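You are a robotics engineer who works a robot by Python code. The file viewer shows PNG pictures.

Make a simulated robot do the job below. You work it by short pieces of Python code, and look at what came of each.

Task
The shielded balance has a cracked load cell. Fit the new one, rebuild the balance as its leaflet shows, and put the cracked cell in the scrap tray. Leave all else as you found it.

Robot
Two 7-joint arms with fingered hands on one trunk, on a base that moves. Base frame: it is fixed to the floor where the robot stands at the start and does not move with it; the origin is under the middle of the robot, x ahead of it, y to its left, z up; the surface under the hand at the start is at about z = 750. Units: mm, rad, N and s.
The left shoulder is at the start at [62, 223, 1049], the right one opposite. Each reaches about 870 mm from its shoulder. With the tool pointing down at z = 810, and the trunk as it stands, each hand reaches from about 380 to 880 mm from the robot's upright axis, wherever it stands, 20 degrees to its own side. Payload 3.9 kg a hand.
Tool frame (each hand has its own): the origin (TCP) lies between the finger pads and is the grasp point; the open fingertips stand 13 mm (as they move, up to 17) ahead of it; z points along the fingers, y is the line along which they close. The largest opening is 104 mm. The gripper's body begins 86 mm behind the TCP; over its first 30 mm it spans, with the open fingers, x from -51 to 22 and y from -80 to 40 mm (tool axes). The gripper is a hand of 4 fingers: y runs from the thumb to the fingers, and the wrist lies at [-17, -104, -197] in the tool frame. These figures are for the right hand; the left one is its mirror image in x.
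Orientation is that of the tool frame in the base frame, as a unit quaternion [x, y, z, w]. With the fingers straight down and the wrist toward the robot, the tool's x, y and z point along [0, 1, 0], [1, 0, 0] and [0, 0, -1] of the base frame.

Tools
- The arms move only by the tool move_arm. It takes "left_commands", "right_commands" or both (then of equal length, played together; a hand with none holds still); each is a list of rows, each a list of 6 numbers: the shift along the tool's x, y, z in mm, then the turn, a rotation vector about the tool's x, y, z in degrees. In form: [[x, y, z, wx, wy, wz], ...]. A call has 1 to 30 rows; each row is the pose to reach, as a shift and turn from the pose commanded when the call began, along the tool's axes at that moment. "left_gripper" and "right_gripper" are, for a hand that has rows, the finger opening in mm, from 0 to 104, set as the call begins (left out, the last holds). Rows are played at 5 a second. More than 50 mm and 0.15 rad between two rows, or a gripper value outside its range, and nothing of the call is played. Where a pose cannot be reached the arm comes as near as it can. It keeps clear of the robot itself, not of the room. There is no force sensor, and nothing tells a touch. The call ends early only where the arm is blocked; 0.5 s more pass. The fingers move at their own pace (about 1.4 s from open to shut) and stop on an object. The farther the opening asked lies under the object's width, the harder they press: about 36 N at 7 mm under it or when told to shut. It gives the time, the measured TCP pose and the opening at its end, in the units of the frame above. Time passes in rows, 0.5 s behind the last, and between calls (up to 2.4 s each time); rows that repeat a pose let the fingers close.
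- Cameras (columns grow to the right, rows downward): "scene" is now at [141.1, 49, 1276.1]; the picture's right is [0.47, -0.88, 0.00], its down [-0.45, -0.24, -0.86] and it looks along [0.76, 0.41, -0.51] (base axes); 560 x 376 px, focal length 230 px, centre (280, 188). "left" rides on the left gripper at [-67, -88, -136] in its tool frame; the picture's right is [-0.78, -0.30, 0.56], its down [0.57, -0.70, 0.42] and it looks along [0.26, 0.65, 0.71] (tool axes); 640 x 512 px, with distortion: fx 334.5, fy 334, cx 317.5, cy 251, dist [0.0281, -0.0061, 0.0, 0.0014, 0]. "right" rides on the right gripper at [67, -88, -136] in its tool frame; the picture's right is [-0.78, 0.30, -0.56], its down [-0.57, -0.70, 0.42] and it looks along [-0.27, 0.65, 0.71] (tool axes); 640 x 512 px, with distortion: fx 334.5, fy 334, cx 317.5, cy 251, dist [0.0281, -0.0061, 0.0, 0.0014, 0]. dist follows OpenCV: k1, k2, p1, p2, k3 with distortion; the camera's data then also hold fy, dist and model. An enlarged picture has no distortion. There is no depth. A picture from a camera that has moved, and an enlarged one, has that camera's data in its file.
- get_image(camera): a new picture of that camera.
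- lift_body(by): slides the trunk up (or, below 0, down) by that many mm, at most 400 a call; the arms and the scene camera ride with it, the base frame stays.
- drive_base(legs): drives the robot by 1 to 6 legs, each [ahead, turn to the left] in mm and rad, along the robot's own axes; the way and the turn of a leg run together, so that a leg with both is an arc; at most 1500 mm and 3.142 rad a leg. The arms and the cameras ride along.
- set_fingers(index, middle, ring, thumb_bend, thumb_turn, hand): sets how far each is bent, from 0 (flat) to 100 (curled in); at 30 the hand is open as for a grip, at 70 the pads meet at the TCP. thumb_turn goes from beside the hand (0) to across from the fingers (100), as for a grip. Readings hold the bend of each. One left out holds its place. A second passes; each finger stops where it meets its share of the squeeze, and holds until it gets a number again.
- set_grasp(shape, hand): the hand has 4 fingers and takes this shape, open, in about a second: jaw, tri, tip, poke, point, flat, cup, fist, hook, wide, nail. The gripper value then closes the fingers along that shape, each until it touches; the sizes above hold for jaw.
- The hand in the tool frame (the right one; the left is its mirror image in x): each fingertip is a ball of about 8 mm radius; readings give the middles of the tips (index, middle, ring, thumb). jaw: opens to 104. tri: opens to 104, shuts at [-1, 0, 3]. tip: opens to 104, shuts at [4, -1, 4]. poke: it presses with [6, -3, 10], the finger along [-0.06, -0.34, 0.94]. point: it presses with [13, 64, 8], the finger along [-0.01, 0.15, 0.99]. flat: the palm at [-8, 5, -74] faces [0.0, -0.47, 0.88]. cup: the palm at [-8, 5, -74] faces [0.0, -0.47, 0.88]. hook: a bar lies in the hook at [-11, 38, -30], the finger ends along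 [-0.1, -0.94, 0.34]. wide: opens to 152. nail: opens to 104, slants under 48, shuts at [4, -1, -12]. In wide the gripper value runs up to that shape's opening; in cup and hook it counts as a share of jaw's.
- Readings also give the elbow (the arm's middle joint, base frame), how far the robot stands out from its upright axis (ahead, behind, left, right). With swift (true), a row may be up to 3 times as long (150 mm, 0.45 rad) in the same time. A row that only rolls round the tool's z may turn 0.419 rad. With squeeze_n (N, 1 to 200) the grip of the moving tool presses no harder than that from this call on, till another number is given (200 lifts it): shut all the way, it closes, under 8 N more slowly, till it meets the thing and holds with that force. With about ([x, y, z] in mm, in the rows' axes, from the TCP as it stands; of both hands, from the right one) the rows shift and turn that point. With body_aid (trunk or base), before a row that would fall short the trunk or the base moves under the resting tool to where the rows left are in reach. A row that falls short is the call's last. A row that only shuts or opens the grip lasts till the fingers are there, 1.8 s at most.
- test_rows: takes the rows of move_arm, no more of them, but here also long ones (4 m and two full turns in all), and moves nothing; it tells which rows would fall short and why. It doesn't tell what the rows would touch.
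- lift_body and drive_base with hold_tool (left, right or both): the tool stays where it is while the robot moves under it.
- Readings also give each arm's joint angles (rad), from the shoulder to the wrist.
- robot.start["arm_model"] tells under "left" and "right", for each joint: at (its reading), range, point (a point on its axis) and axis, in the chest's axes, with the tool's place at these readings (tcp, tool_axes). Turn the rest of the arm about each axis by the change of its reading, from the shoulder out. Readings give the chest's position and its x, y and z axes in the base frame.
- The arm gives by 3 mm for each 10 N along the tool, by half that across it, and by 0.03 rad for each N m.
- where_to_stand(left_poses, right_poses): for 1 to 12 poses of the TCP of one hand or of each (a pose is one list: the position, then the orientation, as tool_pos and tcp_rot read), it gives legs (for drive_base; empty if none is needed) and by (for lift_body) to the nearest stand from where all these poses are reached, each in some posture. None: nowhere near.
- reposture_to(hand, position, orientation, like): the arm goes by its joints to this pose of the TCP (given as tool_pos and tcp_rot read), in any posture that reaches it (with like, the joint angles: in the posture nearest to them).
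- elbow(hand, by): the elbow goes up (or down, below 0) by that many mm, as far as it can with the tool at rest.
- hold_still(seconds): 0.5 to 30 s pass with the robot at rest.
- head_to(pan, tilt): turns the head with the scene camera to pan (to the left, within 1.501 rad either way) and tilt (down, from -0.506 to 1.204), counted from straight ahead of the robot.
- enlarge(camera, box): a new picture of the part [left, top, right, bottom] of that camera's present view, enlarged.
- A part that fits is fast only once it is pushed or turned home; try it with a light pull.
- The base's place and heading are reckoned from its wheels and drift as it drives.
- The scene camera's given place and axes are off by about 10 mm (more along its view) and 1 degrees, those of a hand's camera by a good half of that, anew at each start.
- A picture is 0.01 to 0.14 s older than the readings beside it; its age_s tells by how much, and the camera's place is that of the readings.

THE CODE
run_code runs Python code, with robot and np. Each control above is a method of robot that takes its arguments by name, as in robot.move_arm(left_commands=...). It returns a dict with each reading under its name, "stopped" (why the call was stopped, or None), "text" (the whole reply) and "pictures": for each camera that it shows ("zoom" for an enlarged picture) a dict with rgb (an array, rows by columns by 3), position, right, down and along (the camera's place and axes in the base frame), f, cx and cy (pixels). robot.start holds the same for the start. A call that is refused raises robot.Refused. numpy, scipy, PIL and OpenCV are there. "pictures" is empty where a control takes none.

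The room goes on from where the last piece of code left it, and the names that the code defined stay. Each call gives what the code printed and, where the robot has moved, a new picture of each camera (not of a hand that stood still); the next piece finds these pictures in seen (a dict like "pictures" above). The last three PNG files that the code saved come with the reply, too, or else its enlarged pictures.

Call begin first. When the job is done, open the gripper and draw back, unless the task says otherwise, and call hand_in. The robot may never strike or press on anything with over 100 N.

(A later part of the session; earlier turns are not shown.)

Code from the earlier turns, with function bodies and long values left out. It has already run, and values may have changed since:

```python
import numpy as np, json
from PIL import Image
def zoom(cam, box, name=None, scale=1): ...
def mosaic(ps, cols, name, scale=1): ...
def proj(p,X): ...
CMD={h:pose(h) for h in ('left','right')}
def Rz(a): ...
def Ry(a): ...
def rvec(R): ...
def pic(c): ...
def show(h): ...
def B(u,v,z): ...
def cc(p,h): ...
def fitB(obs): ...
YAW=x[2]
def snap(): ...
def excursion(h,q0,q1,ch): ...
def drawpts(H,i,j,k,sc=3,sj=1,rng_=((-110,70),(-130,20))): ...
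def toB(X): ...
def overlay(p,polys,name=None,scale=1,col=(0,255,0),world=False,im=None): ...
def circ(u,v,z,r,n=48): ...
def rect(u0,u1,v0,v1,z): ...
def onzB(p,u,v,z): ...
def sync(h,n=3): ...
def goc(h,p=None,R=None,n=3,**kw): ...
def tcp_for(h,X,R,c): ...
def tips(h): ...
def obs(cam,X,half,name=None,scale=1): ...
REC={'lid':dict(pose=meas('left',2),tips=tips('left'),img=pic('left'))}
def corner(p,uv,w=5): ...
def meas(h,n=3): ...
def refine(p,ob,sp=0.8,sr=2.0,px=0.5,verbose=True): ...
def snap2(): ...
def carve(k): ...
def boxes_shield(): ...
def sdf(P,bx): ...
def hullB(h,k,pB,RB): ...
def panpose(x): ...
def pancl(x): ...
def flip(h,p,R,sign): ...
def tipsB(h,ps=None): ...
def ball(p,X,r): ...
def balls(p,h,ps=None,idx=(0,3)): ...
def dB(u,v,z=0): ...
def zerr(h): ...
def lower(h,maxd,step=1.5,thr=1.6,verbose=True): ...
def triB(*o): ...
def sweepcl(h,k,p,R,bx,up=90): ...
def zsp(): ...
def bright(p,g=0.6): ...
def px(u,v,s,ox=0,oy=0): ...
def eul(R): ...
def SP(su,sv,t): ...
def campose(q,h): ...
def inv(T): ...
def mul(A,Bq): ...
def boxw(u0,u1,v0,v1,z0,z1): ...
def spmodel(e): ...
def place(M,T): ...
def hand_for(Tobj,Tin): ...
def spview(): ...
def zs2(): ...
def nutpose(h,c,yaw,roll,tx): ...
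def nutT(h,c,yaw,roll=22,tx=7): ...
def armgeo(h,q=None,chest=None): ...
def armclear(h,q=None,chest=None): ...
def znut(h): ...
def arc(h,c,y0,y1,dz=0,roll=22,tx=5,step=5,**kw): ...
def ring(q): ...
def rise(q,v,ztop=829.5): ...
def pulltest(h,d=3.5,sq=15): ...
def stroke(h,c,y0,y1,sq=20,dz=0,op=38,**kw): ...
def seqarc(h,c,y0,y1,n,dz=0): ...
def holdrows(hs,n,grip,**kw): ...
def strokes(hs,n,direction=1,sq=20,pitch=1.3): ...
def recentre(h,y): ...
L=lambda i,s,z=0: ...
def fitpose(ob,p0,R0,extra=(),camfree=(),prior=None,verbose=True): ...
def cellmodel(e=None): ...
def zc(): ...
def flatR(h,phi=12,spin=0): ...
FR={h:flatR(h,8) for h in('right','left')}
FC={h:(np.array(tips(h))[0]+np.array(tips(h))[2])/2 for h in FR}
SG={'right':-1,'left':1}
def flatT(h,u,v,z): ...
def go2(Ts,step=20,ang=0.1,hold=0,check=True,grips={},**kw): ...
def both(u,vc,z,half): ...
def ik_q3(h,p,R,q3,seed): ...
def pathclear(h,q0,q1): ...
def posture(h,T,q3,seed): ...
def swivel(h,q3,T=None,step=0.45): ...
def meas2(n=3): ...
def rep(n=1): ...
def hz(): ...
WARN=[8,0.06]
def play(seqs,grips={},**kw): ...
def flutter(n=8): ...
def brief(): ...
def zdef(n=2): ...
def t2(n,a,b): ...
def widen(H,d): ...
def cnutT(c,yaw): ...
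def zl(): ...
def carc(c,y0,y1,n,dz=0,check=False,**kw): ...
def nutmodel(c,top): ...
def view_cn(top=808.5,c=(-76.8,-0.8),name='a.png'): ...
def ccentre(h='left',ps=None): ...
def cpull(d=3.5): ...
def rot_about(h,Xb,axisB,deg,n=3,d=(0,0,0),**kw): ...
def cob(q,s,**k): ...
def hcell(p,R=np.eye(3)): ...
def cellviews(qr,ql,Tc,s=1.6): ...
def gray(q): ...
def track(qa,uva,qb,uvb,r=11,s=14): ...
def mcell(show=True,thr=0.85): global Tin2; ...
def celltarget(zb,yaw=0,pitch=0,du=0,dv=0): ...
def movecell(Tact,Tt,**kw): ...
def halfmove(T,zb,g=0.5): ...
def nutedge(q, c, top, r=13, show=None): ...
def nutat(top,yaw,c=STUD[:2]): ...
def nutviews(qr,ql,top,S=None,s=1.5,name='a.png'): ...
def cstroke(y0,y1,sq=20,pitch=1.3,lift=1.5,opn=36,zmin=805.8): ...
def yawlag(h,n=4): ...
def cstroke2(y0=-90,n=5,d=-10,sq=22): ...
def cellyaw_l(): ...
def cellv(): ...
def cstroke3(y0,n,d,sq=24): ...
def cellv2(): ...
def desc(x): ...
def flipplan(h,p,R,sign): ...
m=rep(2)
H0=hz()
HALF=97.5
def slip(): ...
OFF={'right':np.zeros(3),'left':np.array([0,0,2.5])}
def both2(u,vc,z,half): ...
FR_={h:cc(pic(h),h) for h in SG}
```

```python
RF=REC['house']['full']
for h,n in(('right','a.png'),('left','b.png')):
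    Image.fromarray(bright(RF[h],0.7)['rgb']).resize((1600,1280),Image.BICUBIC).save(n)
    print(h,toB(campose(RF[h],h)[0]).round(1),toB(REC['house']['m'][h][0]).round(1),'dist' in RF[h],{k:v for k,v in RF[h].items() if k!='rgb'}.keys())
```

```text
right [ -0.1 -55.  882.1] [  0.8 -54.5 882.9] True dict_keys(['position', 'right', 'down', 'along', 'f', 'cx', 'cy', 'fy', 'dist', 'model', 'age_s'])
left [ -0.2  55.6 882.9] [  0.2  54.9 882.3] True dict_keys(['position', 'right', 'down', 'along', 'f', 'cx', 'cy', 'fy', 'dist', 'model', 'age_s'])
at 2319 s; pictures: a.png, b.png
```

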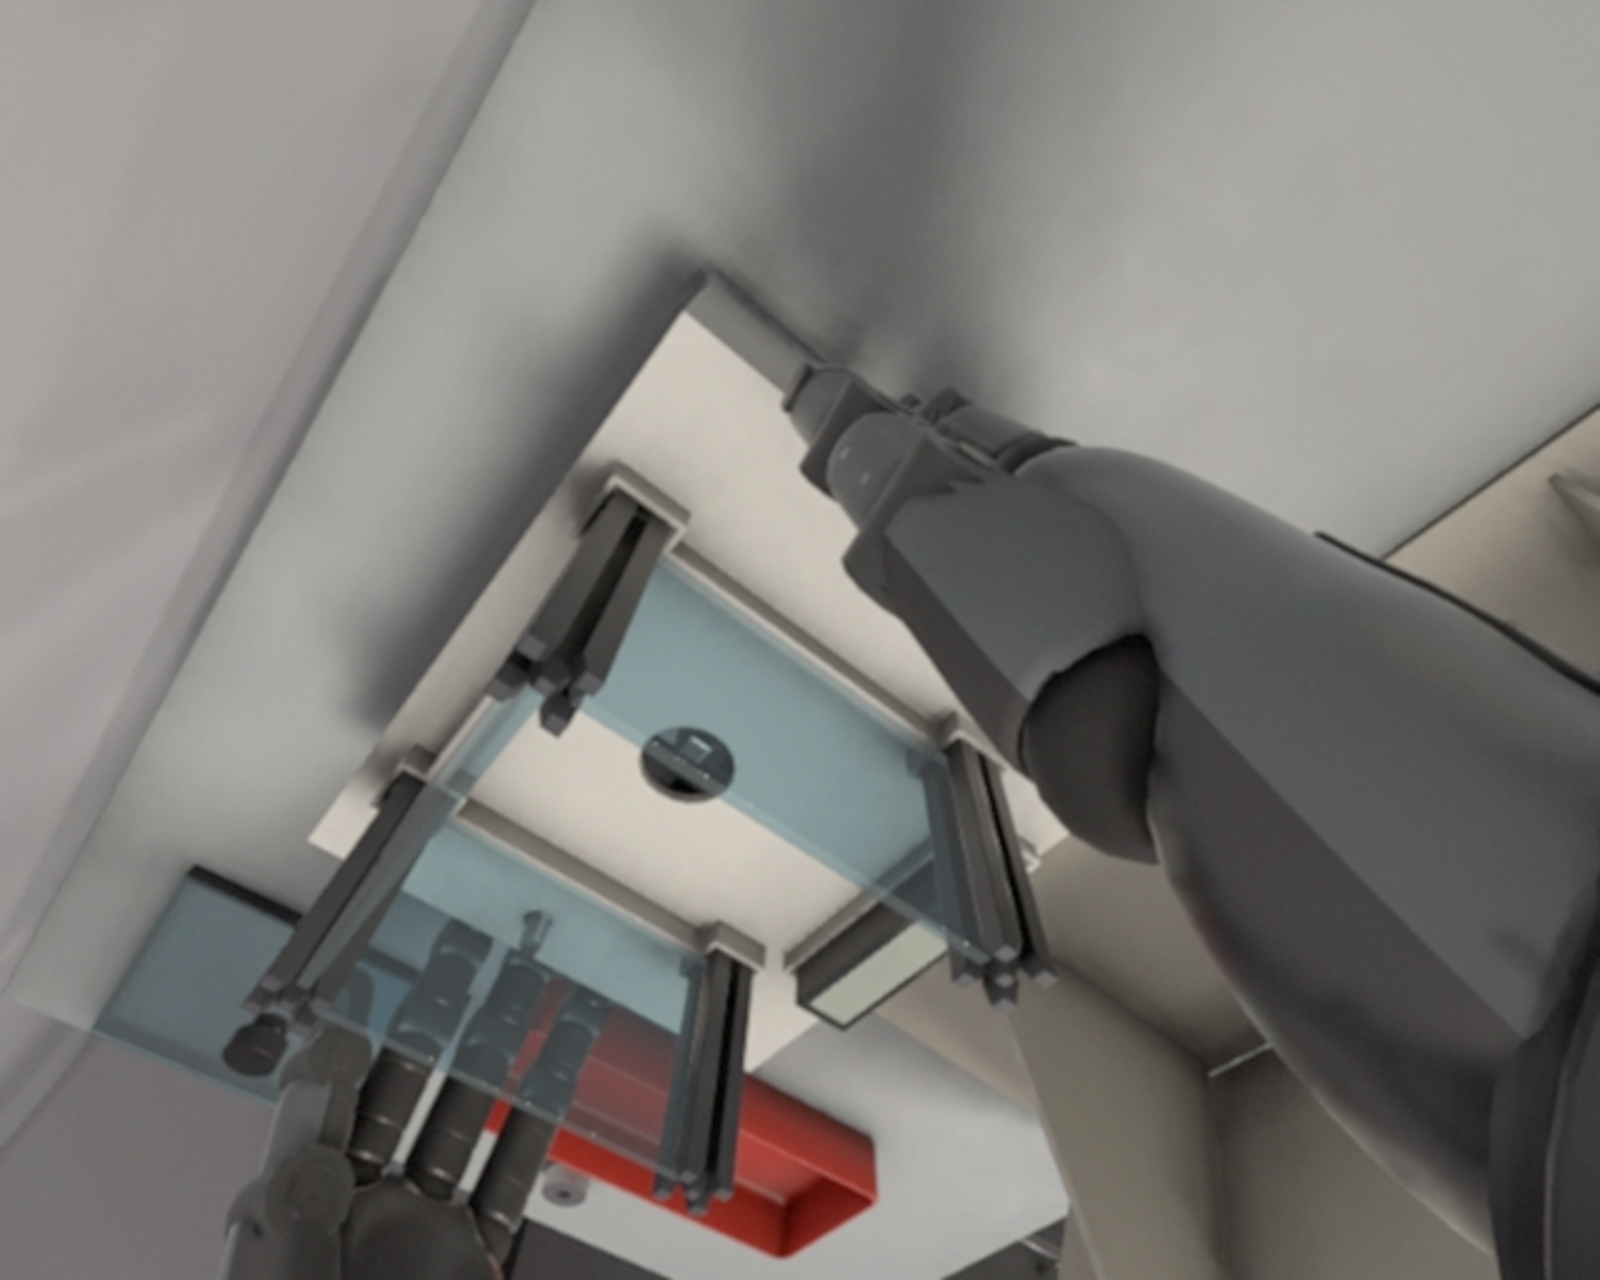

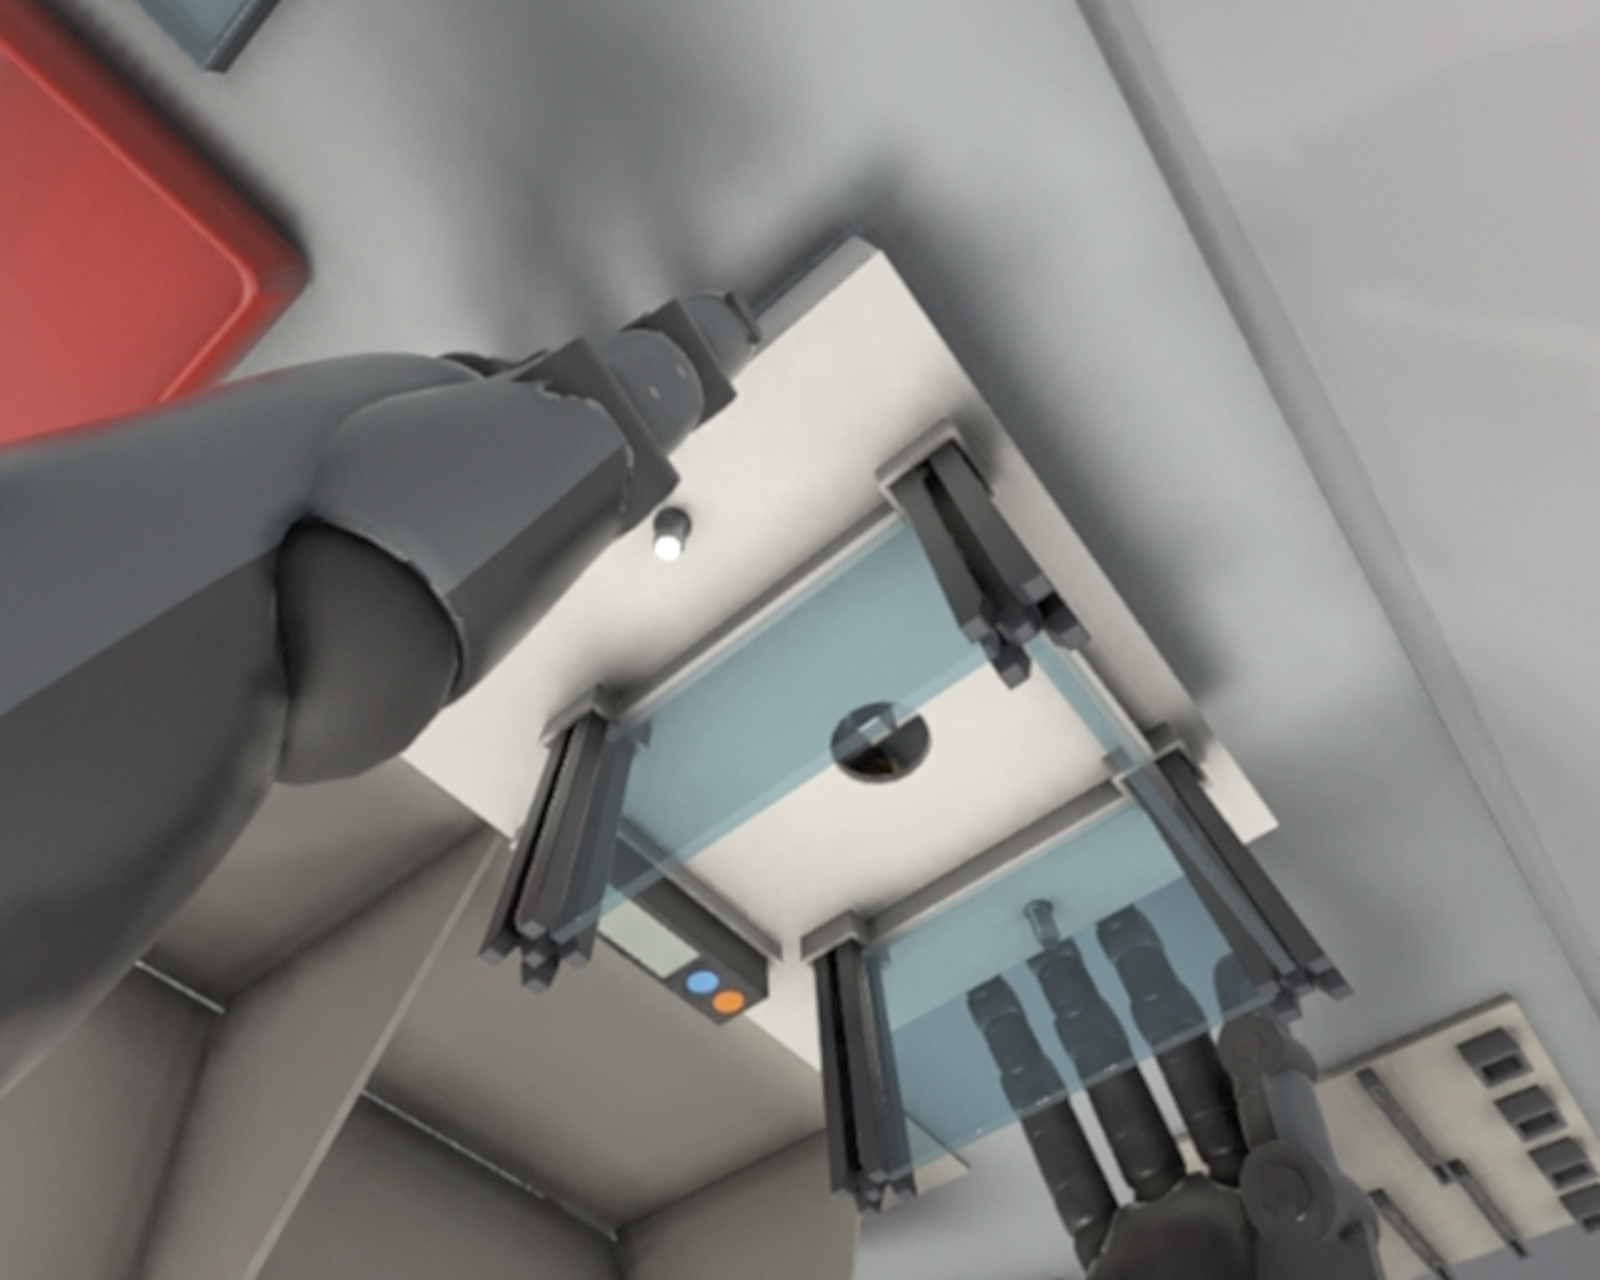

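```python
def setcam(q,h,T):
    T0=campose(q,h);Q=T[1]@T0[1].T;r=dict(q);r['position']=T[0]+Q@(np.array(q['position'])-T0[0])
    for k in('right','down','along'): r[k]=Q@np.array(q[k])
    return r
RF2={h:setcam(RF[h],h,REC['house']['m'][h]) for h in SG}
HF={'right':[(686,311,815),(309,838,815),(616,478,823),(765,965,823),(843,1027,826),(687,764,815),(1069,835,815)],
    'left':[(882,251,815),(1279,824,815),(879,481,823),(803,958,823),(703,981,826),(729,1001,826),(403,752,815)]}
SF={'right':[(193,868,757),(877,1198,785),(780,1257,785),(1212,1075,753),(1552,480,753),(565,1185,762)],
    'left':[(250,285,785),(215,70,754),(1505,995,755),(222,1010,753),(615,1238,753),(1490,1055,760)]}
HP={h:[(onzB(RF2[h],*px(u,v,2.5),z),px(u,v,2.5)) for u,v,z in HF[h]] for h in SG}
SPs={h:[(onzB(RF2[h],*px(u,v,2.5),z),px(u,v,2.5)) for u,v,z in SF[h]] for h in SG}
for h in SG: print(h,[X.round(1).tolist() for X,_ in HP[h]],[X.round(0).tolist() for X,_ in SPs[h]])
def mhouse(usestatic=True,n=2,verbose=False):
    m=meas2(n);ob=[];Q={};ns=[]
    for h in SG:
        q=setcam(cc(pic(h),h),h,m[h]);st=[]
        if usestatic:
            for X,uv in SPs[h]:
                pr=proj(q,B(*X))[0]
                if not(8<pr[0]<632 and 8<pr[1]<504): continue
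                u,sc=track(RF2[h],uv,q,pr,r=7,s=4)
                if sc>0.85 and np.abs(u-pr).max()<3.6: st.append((X,u))
            if len(st)>=2: q=refine(q,st,sp=0.5,sr=1.5,verbose=verbose)
        Q[h]=q;ns.append(len(st))
        for X,uv in HP[h]:
            u,sc=track(RF2[h],uv,q,uv,r=6,s=9)
            if sc>0.75: ob.append((q,X-[0,0,815],u))
    dz=np.mean([m[h][0][2]-REC['house']['m'][h][0][2] for h in SG])
    p,R,_=fitpose(ob,B(0,0,815+dz),Rz(YAW),verbose=verbose)
    o={h:toB(p+R@[0,SG[h]*90,0])-[0,SG[h]*90,815] for h in SG};r=np.degrees(rvec(Rz(-YAW)@R))
    print('static',ns,'pts',len(ob),'R hole',o['right'].round(1),'L hole',o['left'].round(1),'rot',r.round(2),'defl z',[round((m[h][0]-CMD[h][0])[2],1) for h in SG])
    return o,r,m
o,r,m=mhouse(False,verbose=True);o,r,m=mhouse(verbose=True)
```

```text
right [[77.1, -108.7, 815.0], [77.9, 106.6, 815.0], [67.8, -68.0, 823.0], [-68.4, 46.8, 823.0], [-107.0, 50.6, 826.0], [0.2, -0.9, 815.0], [-108.3, -57.6, 815.0]] [[112.0, 232.0, 757.0], [-244.0, 184.0, 785.0], [-245.0, 264.0, 785.0], [-331.0, 32.0, 753.0], [-162.0, -226.0, 753.0], [-140.0, 328.0, 762.0]]
left [[77.7, 105.2, 815.0], [77.2, -111.6, 815.0], [47.3, 66.3, 823.0], [-70.0, -51.2, 823.0], [-99.4, -34.7, 826.0], [-99.6, -47.9, 826.0], [-107.2, 85.8, 815.0]] [[-47.0, 193.0, 785.0], [-25.0, 235.0, 754.0], [119.0, -362.0, 755.0], [-334.0, 30.0, 753.0], [-346.0, -228.0, 753.0], [98.0, -394.0, 760.0]]
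res [0.9 0.3 0.6 0.9 2.5 1.2 0.6 0.5 0.1 0.9 0.5 3.1] extra []
static [0, 0] pts 12 R hole [-1.8  0.5 79.8] L hole [-1.1  0.4 81.9] rot [ 0.68 -1.44 -0.2 ] defl z [np.float64(-2.9), np.float64(-4.4)]
refine [-0.23 -0.2   0.77  0.3  -0.52 -1.46] res 0.72
refine [ 0.97 -0.02  0.22 -3.52 -0.5   2.37] res 0.94
res [0.8 0.2 0.2 0.5 3.6 0.4 0.2 0.2 0.1 1.  0.6 3.5] extra []
static [5, 5] pts 12 R hole [-1.7 -0.3 80.8] L hole [-0.7 -0.4 82.4] rot [ 0.53 -1.55 -0.33] defl z [np.float64(-2.9), np.float64(-4.3)]
at 2322 s; pictures: scene, right
```

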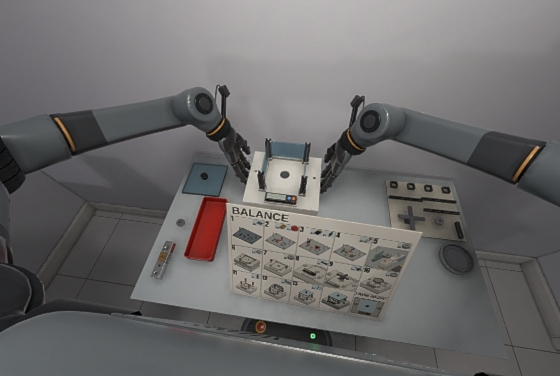

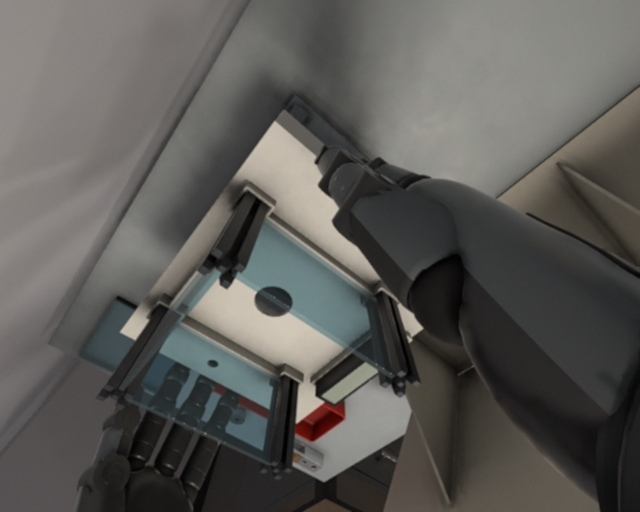

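```python
PIT=[0.0]
def both3(z,half=None):
    half=HALF if half is None else half;out={}
    for h in SG:
        R=Ry(PIT[0])@FR[h];X=np.array([-12,SG[h]*half,z])+OFF[h]
        out[h]=(B(*(X-R@FC[h])),Rz(YAW)@R)
    return out
PIT[0]=1.4;OFF['right']+=[1.2,0.3,0.5];OFF['left']+=[0.4,0.3,-0.8]
go2(both3(886),step=2,ang=0.01,hold=1,check=False);o,r,m=mhouse()
for z in (865,845,832):
    go2(both3(z),step=3,hold=1,check=False);o,r,m=mhouse()
    if max((m[h][0]-CMD[h][0])[2] for h in SG)>0: print('contact?');break
H1=hz();mosaic([H1['right'],H1['left']],2,'a.png',1.4)
```

```text
static [5, 4] pts 12 R hole [ 0.3  0.2 78.9] L hole [-0.   0.2 78.4] rot [-0.14 -1.48  0.09] defl z [np.float64(-2.6), np.float64(-4.9)]
static [5, 3] pts 12 R hole [-0.1  0.1 57.4] L hole [-0.3  0.1 56.4] rot [-0.33 -1.24  0.07] defl z [np.float64(-2.6), np.float64(-6.4)]
static [5, 4] pts 14 R hole [-0.5 -0.8 35.7] L hole [ 0.3 -0.8 36.4] rot [ 0.23 -0.36 -0.25] defl z [np.float64(-2.6), np.float64(-5.4)]
static [6, 6] pts 14 R hole [-0.3 -1.1 22.3] L hole [ 0.7 -1.1 22.7] rot [ 0.13  1.48 -0.31] defl z [np.float64(-3.2), np.float64(-5.7)]
at 2338 s; pictures: scene, right, left, a.png
```

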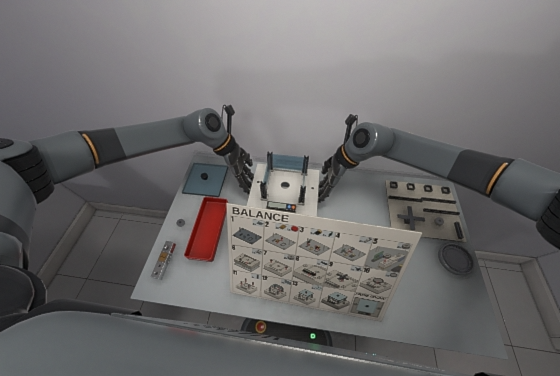

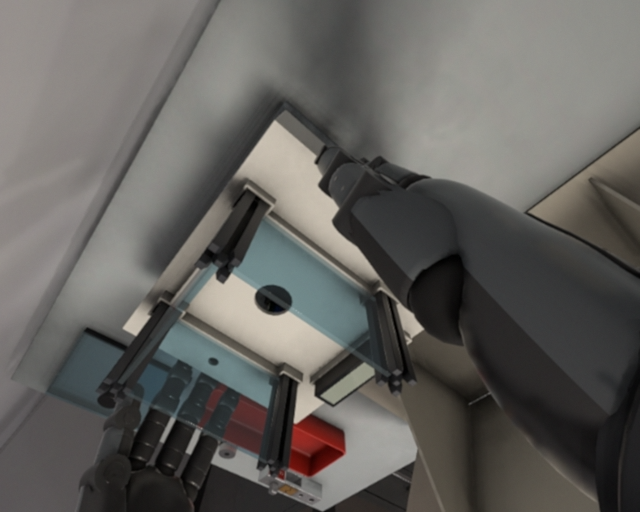

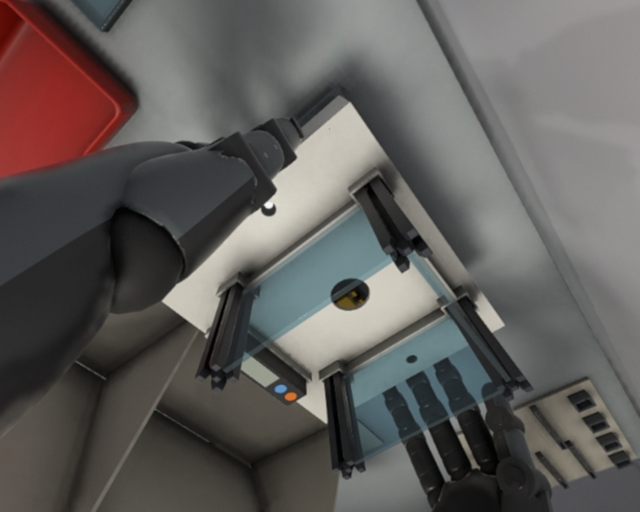

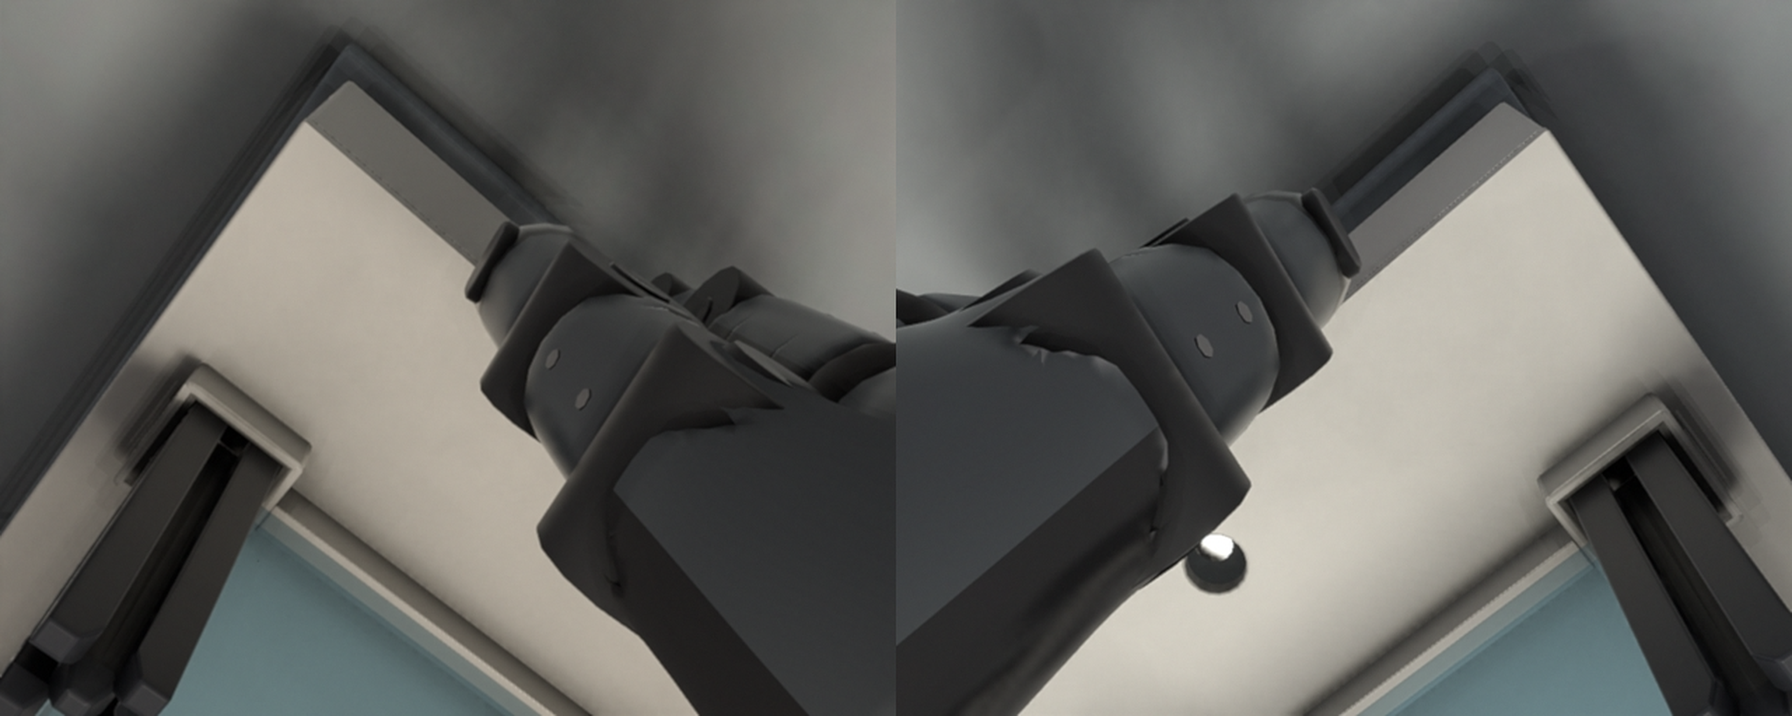

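```python
o,r,m=mhouse()
def hcorrect(o,r,g=0.8):
    dv=(o['right'][1]+o['left'][1])/2;dzz=(o['left'][2]-o['right'][2])/2
    for h in SG: OFF[h]-=g*np.array([o[h][0],dv,SG[h]*dzz])
    PIT[0]-=g*r[1]
hcorrect(o,r);go2(both3(830),step=1,ang=0.01,hold=1,check=False);o,r,m=mhouse();print(PIT,OFF)
a=zoom('left',[235,185,300,237],'a.png')
```

```text
static [6, 4] pts 14 R hole [-1.3 -1.7 21.1] L hole [ 0.5 -1.7 22.5] rot [ 0.44  1.44 -0.56] defl z [np.float64(-2.9), np.float64(-5.6)]
static [6, 4] pts 11 R hole [ 0.2 -1.  20.7] L hole [ 0.2 -1.  19.1] rot [-0.54  1.99 -0.01] defl z [np.float64(-1.2), np.float64(-4.9)]
[np.float64(0.25169561788963857)] {'right': array([2.21, 1.63, 1.04]), 'left': array([-0.01,  1.63,  1.16])}
at 2344 s; pictures: scene, right, left, a.png
```

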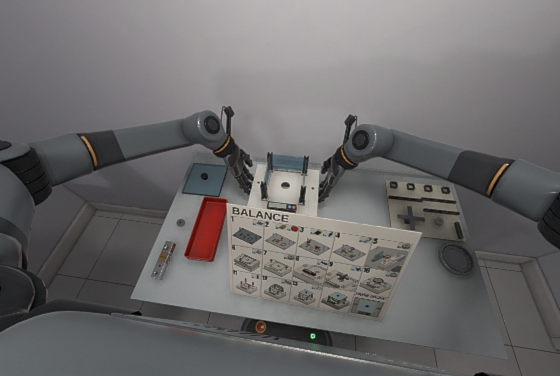

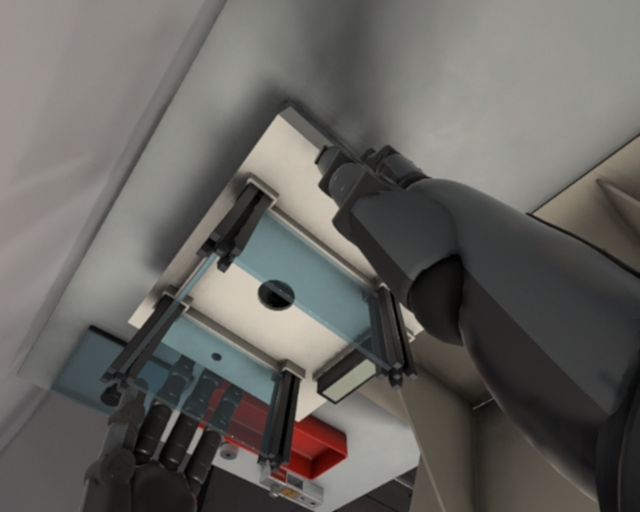

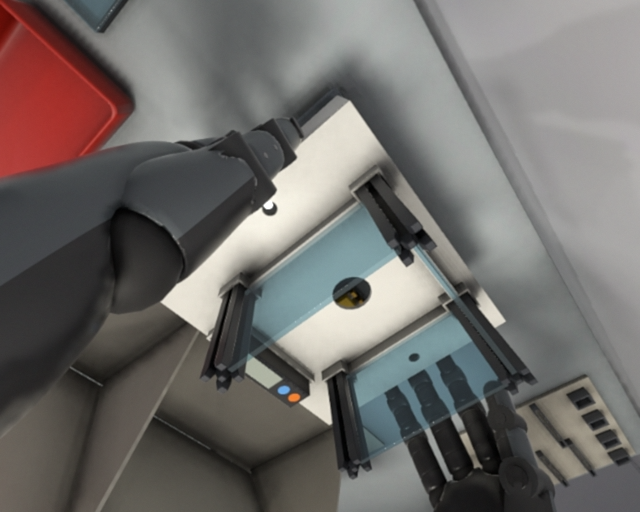

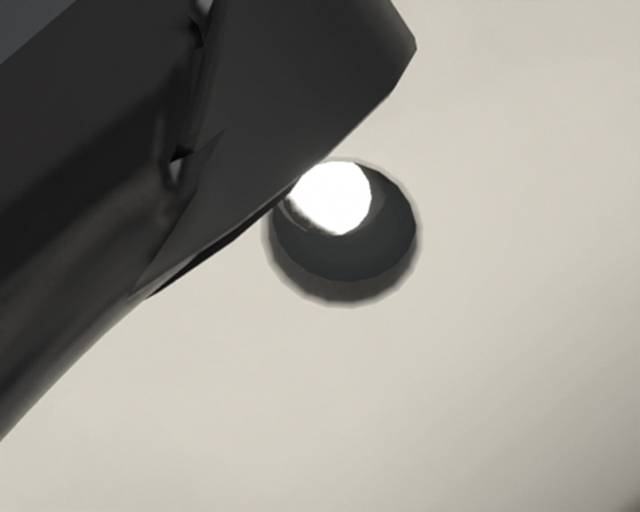

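```python
for k in range(3):
    m=rep(1);print([np.round(tips(h),1)[:3].tolist() for h in SG]);o,r,m=mhouse(n=1)
a=obs('scene',B(-20,0,820),150,'a.png',2)
H1=hz();mosaic([H1['right'],H1['left']],2,'b.png',1.4)
```

```text
right tips [[16.1, -114.2, 830.4], [-12.3, -112.6, 820.0], [-39.8, -113.7, 830.0]] defl [ -2.53 -10.1   -1.97] [-2.48  0.13  0.25] [0.0, 0.0, 0.0]
left tips [[16.3, 114.0, 829.0], [-11.1, 113.4, 818.7], [-38.9, 113.9, 827.3]] defl [ 1.45 10.23 -4.69] [ 2.23  0.08 -0.26] [1.0, 1.0, 0.0]
[[[17.4, 97.4, -25.7], [-11.0, 106.5, -20.1], [-38.5, 97.8, -24.8]], [[-16.0, 94.8, -23.9], [11.3, 104.3, -19.3], [39.2, 96.6, -22.8]]]
static [6, 5] pts 14 R hole [ 0.8  1.1 21.5] L hole [ 0.3  1.1 19.6] rot [-0.61  1.29  0.16] defl z [np.float64(-2.2), np.float64(-4.8)]
right tips [[17.4, -113.2, 830.9], [-11.2, -112.7, 820.4], [-39.6, -113.2, 829.3]] defl [ -1.97 -10.21  -2.22] [-2.53  0.03  0.18] [0.0, 0.0, 0.0]
left tips [[16.1, 113.5, 828.2], [-10.7, 113.5, 818.1], [-39.3, 114.1, 827.9]] defl [ 1.29 10.38 -4.81] [ 2.25  0.16 -0.3 ] [1.0, 0.0, 1.0]
[[[18.0, 96.3, -24.9], [-10.5, 105.9, -20.3], [-39.0, 98.0, -24.0]], [[-16.1, 95.2, -23.0], [10.7, 104.7, -19.0], [39.3, 96.0, -23.1]]]
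static [6, 5] pts 14 R hole [ 0.4  0.8 20.8] L hole [ 0.1  0.8 19.2] rot [-0.49  0.44  0.1 ] defl z [np.float64(-2.2), np.float64(-4.8)]
right tips [[15.2, -111.7, 832.1], [-12.1, -111.8, 820.8], [-40.0, -113.2, 830.5]] defl [ -2.06 -10.53  -2.36] [-2.61  0.06  0.16] [0.0, 1.0, 0.0]
left tips [[17.6, 114.2, 828.6], [-10.4, 113.9, 817.6], [-38.4, 115.8, 827.3]] defl [ 1.65 10.65 -5.39] [ 2.33  0.14 -0.22] [0.0, 0.0, 1.0]
[[[16.0, 94.4, -23.6], [-11.3, 105.0, -19.2], [-39.2, 96.7, -24.1]], [[-17.2, 94.5, -23.7], [10.7, 104.7, -19.0], [38.8, 96.6, -24.3]]]
static [6, 6] pts 14 R hole [ 0.3  1.4 20.6] L hole [ 0.3  1.4 19.3] rot [-0.43  0.62  0.02] defl z [np.float64(-2.2), np.float64(-6.1)]
at 2350 s; pictures: scene, left, a.png, b.png
```

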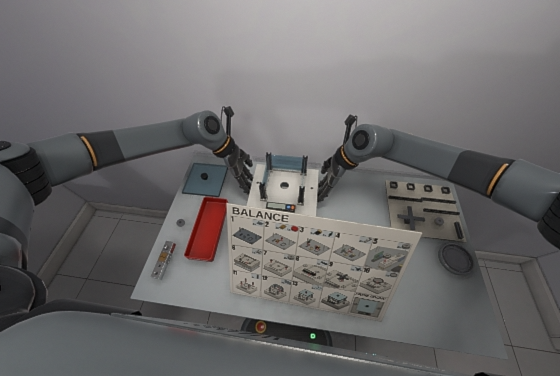

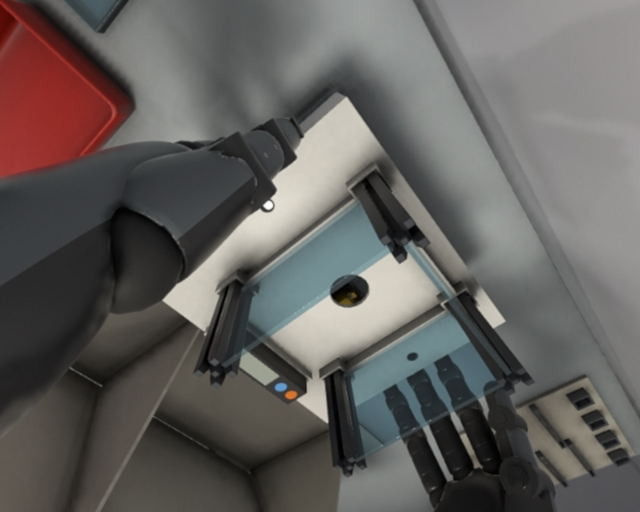

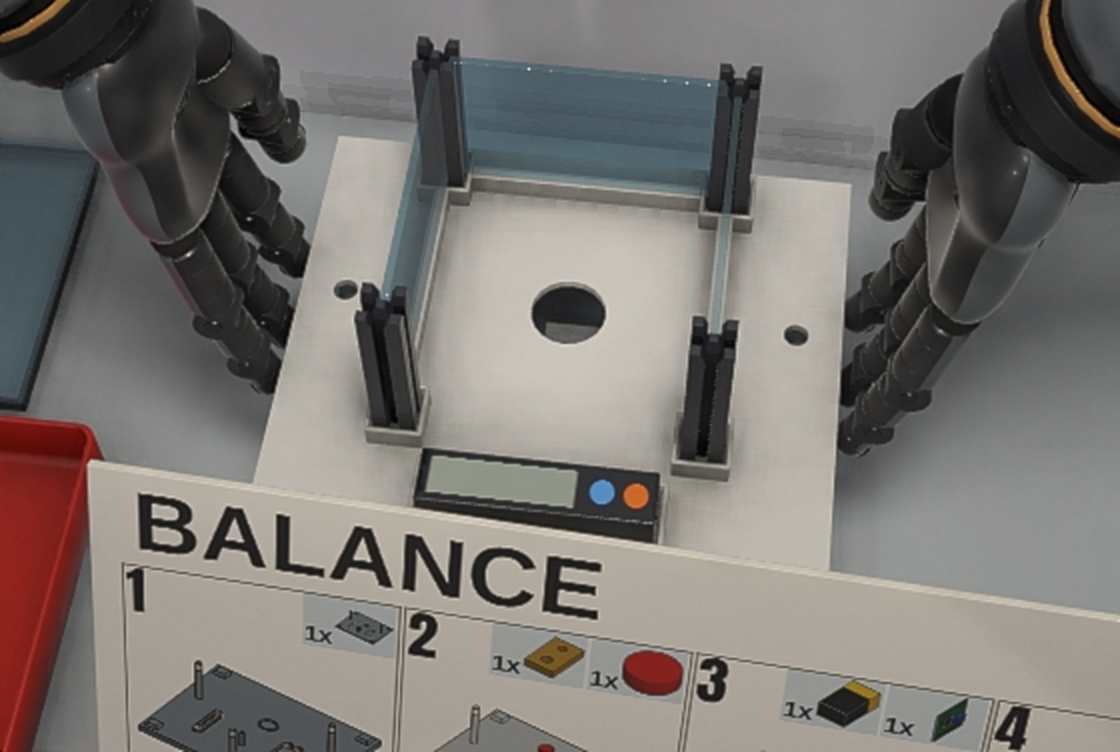

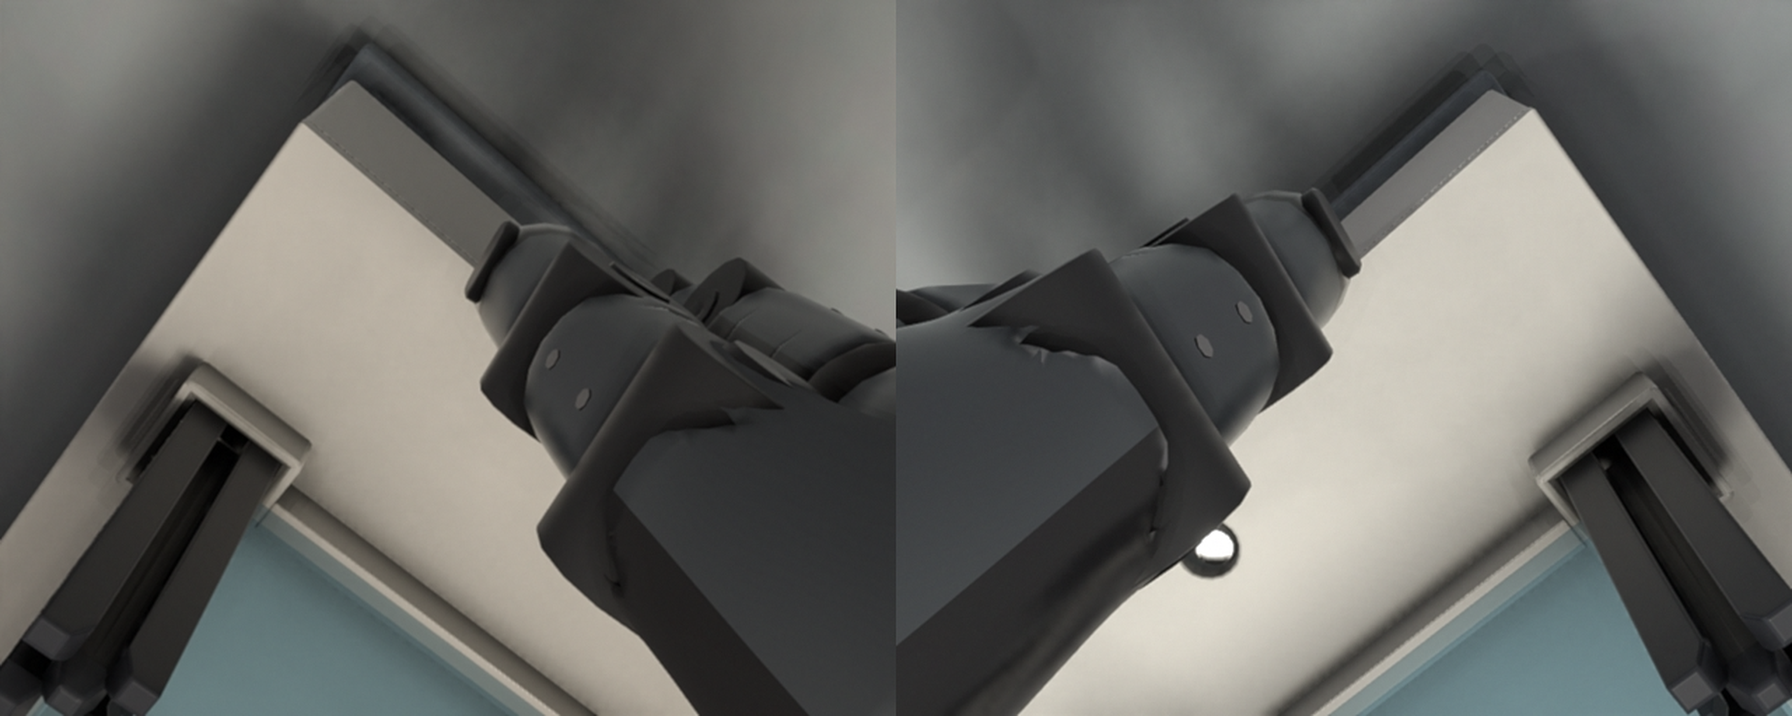

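```python
for h in SG: OFF[h]+=[-0.2,-0.7,SG[h]*0.6]
go2(both3(829),step=1,hold=1,check=False);o,r,m=mhouse(n=1)
zz=829
for k in range(3):
    dzm=(o['right'][2]+o['left'][2])/2
    if k==0:
        dv=(o['right'][1]+o['left'][1])/2
        for h in SG: OFF[h]-=0.5*np.array([o[h][0],dv,0])
    zz-=4;go2(both3(zz),step=1.3,hold=1,check=False);o,r,m=mhouse(n=1)
    if (m['right'][0]-CMD['right'][0])[2]>0.8 or (m['left'][0]-CMD['left'][0])[2]>-2: print('contact?');break
a=obs('scene',B(-20,0,820),130,'a.png',2)
```

```text
static [6, 6] pts 14 R hole [ 0.8  0.1 19.8] L hole [ 0.3  0.1 18.2] rot [-0.51  1.01  0.15] defl z [np.float64(-1.4), np.float64(-5.1)]
static [6, 6] pts 14 R hole [-0.  -0.1 15. ] L hole [-0.  -0.1 15. ] rot [0.   0.44 0.  ] defl z [np.float64(-2.2), np.float64(-4.7)]
static [6, 6] pts 14 R hole [-0.3 -0.3 10.3] L hole [ 0.2 -0.3 10.6] rot [ 0.09 -0.17 -0.15] defl z [np.float64(-3.2), np.float64(-5.4)]
static [6, 6] pts 14 R hole [-0.1  0.5  7.1] L hole [-0.4  0.5  6.7] rot [-0.1  -1.08  0.11] defl z [np.float64(-2.9), np.float64(-5.1)]
at 2359 s; pictures: scene, right, left, a.png
```

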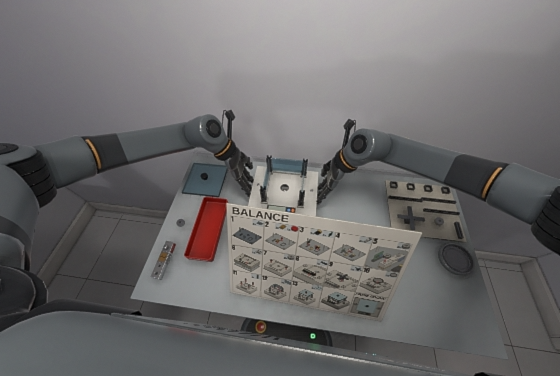

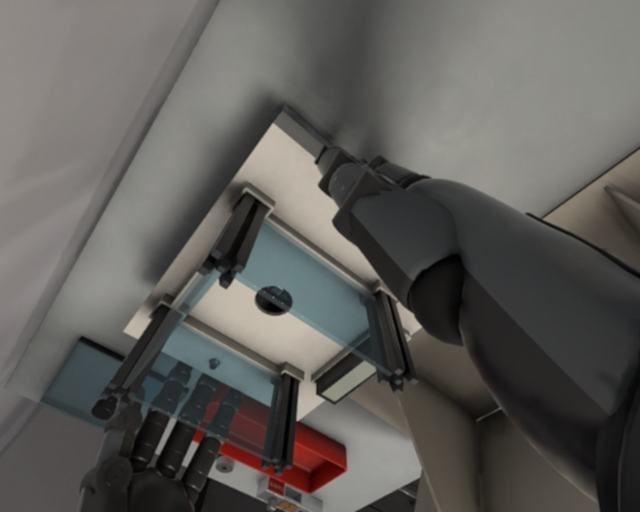

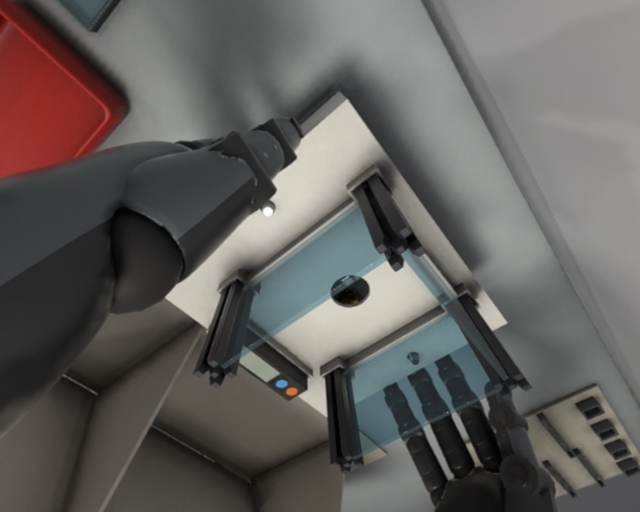

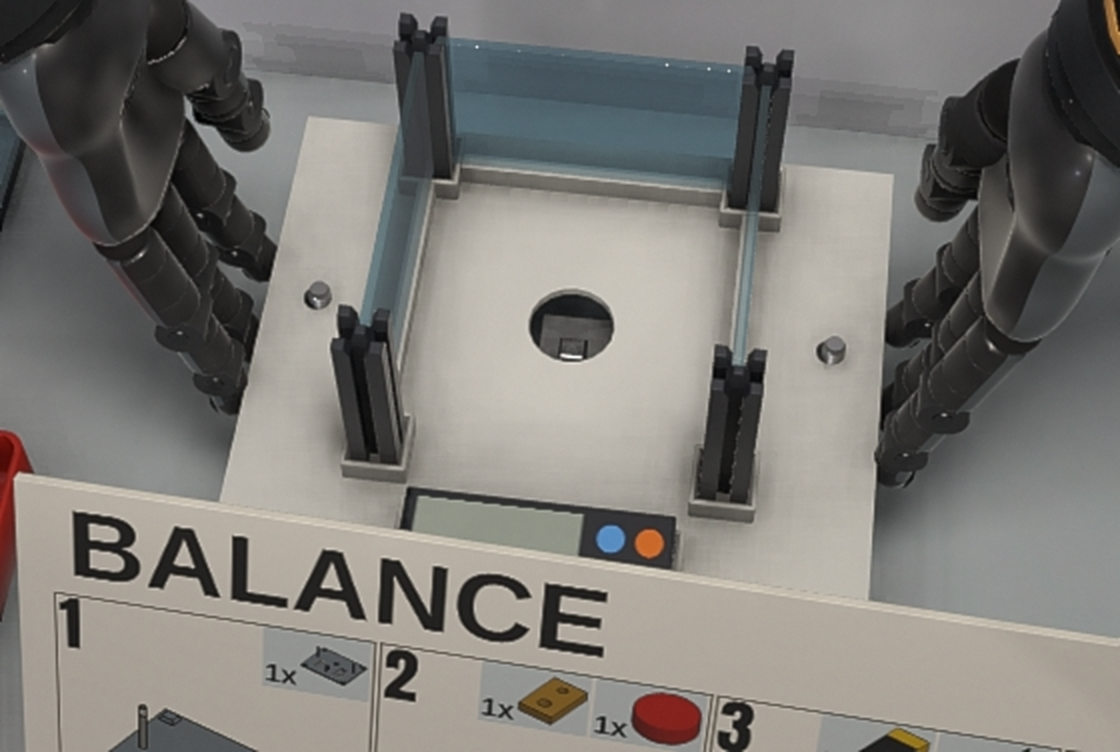

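```python
for k in range(4):
    zz-=3;go2(both3(zz),step=1,hold=1,check=False);o,r,m=mhouse(n=1)
    if max(o['right'][2],o['left'][2])<0.9 and k>=2: break
print(zz)
```

```text
static [6, 5] pts 14 R hole [0.8 0.5 4.3] L hole [-0.8  0.5  4.1] rot [-0.06 -0.41  0.5 ] defl z [np.float64(-3.0), np.float64(-4.2)]
static [6, 5] pts 14 R hole [0.4 0.2 4.7] L hole [0.1 0.2 4.2] rot [-0.14 -0.66  0.11] defl z [np.float64(0.7), np.float64(-1.6)]
static [6, 6] pts 14 R hole [0.4 0.6 4. ] L hole [0.1 0.6 4. ] rot [-0.02 -0.71  0.1 ] defl z [np.float64(1.8), np.float64(-0.9)]
static [6, 6] pts 14 R hole [0.1 0.4 4.1] L hole [-0.1  0.4  3.9] rot [-0.06 -0.67  0.05] defl z [np.float64(2.0), np.float64(-0.4)]
805
at 2367 s; pictures: scene, right, left
```

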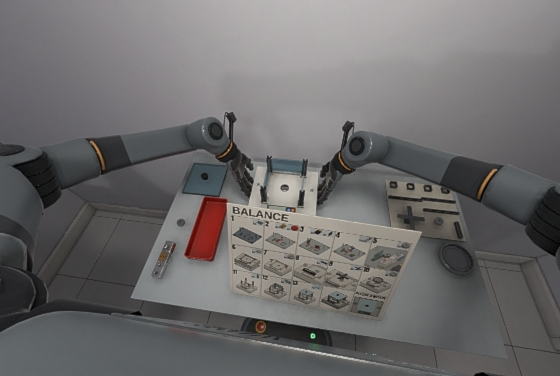

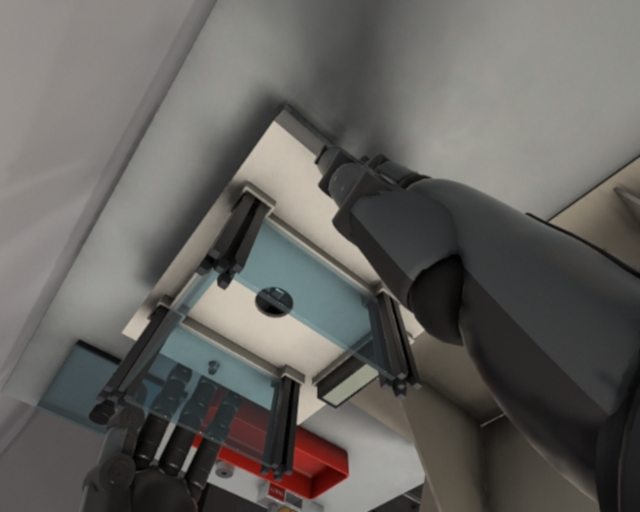

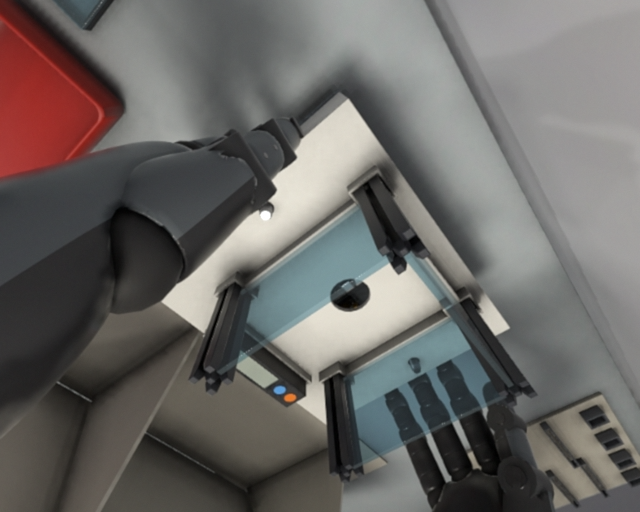

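```python
zz=808;go2(both3(zz),step=1,hold=1,check=False);o,r,m=mhouse(n=1)
H1=hz();mosaic([bright(x) for x in (REC['house']['z']['right'],REC['house']['z']['left'],H1['right'],H1['left'])],2,'a.png',1.4)
b=obs('scene',B(-20,0,820),130,'b.png',2)
```

```text
static [6, 6] pts 14 R hole [0.2 0.3 4.4] L hole [0.1 0.3 4.3] rot [-0.02 -0.77  0.04] defl z [np.float64(-0.7), np.float64(-2.3)]
at 2369 s; pictures: scene, right, left, a.png, b.png
```

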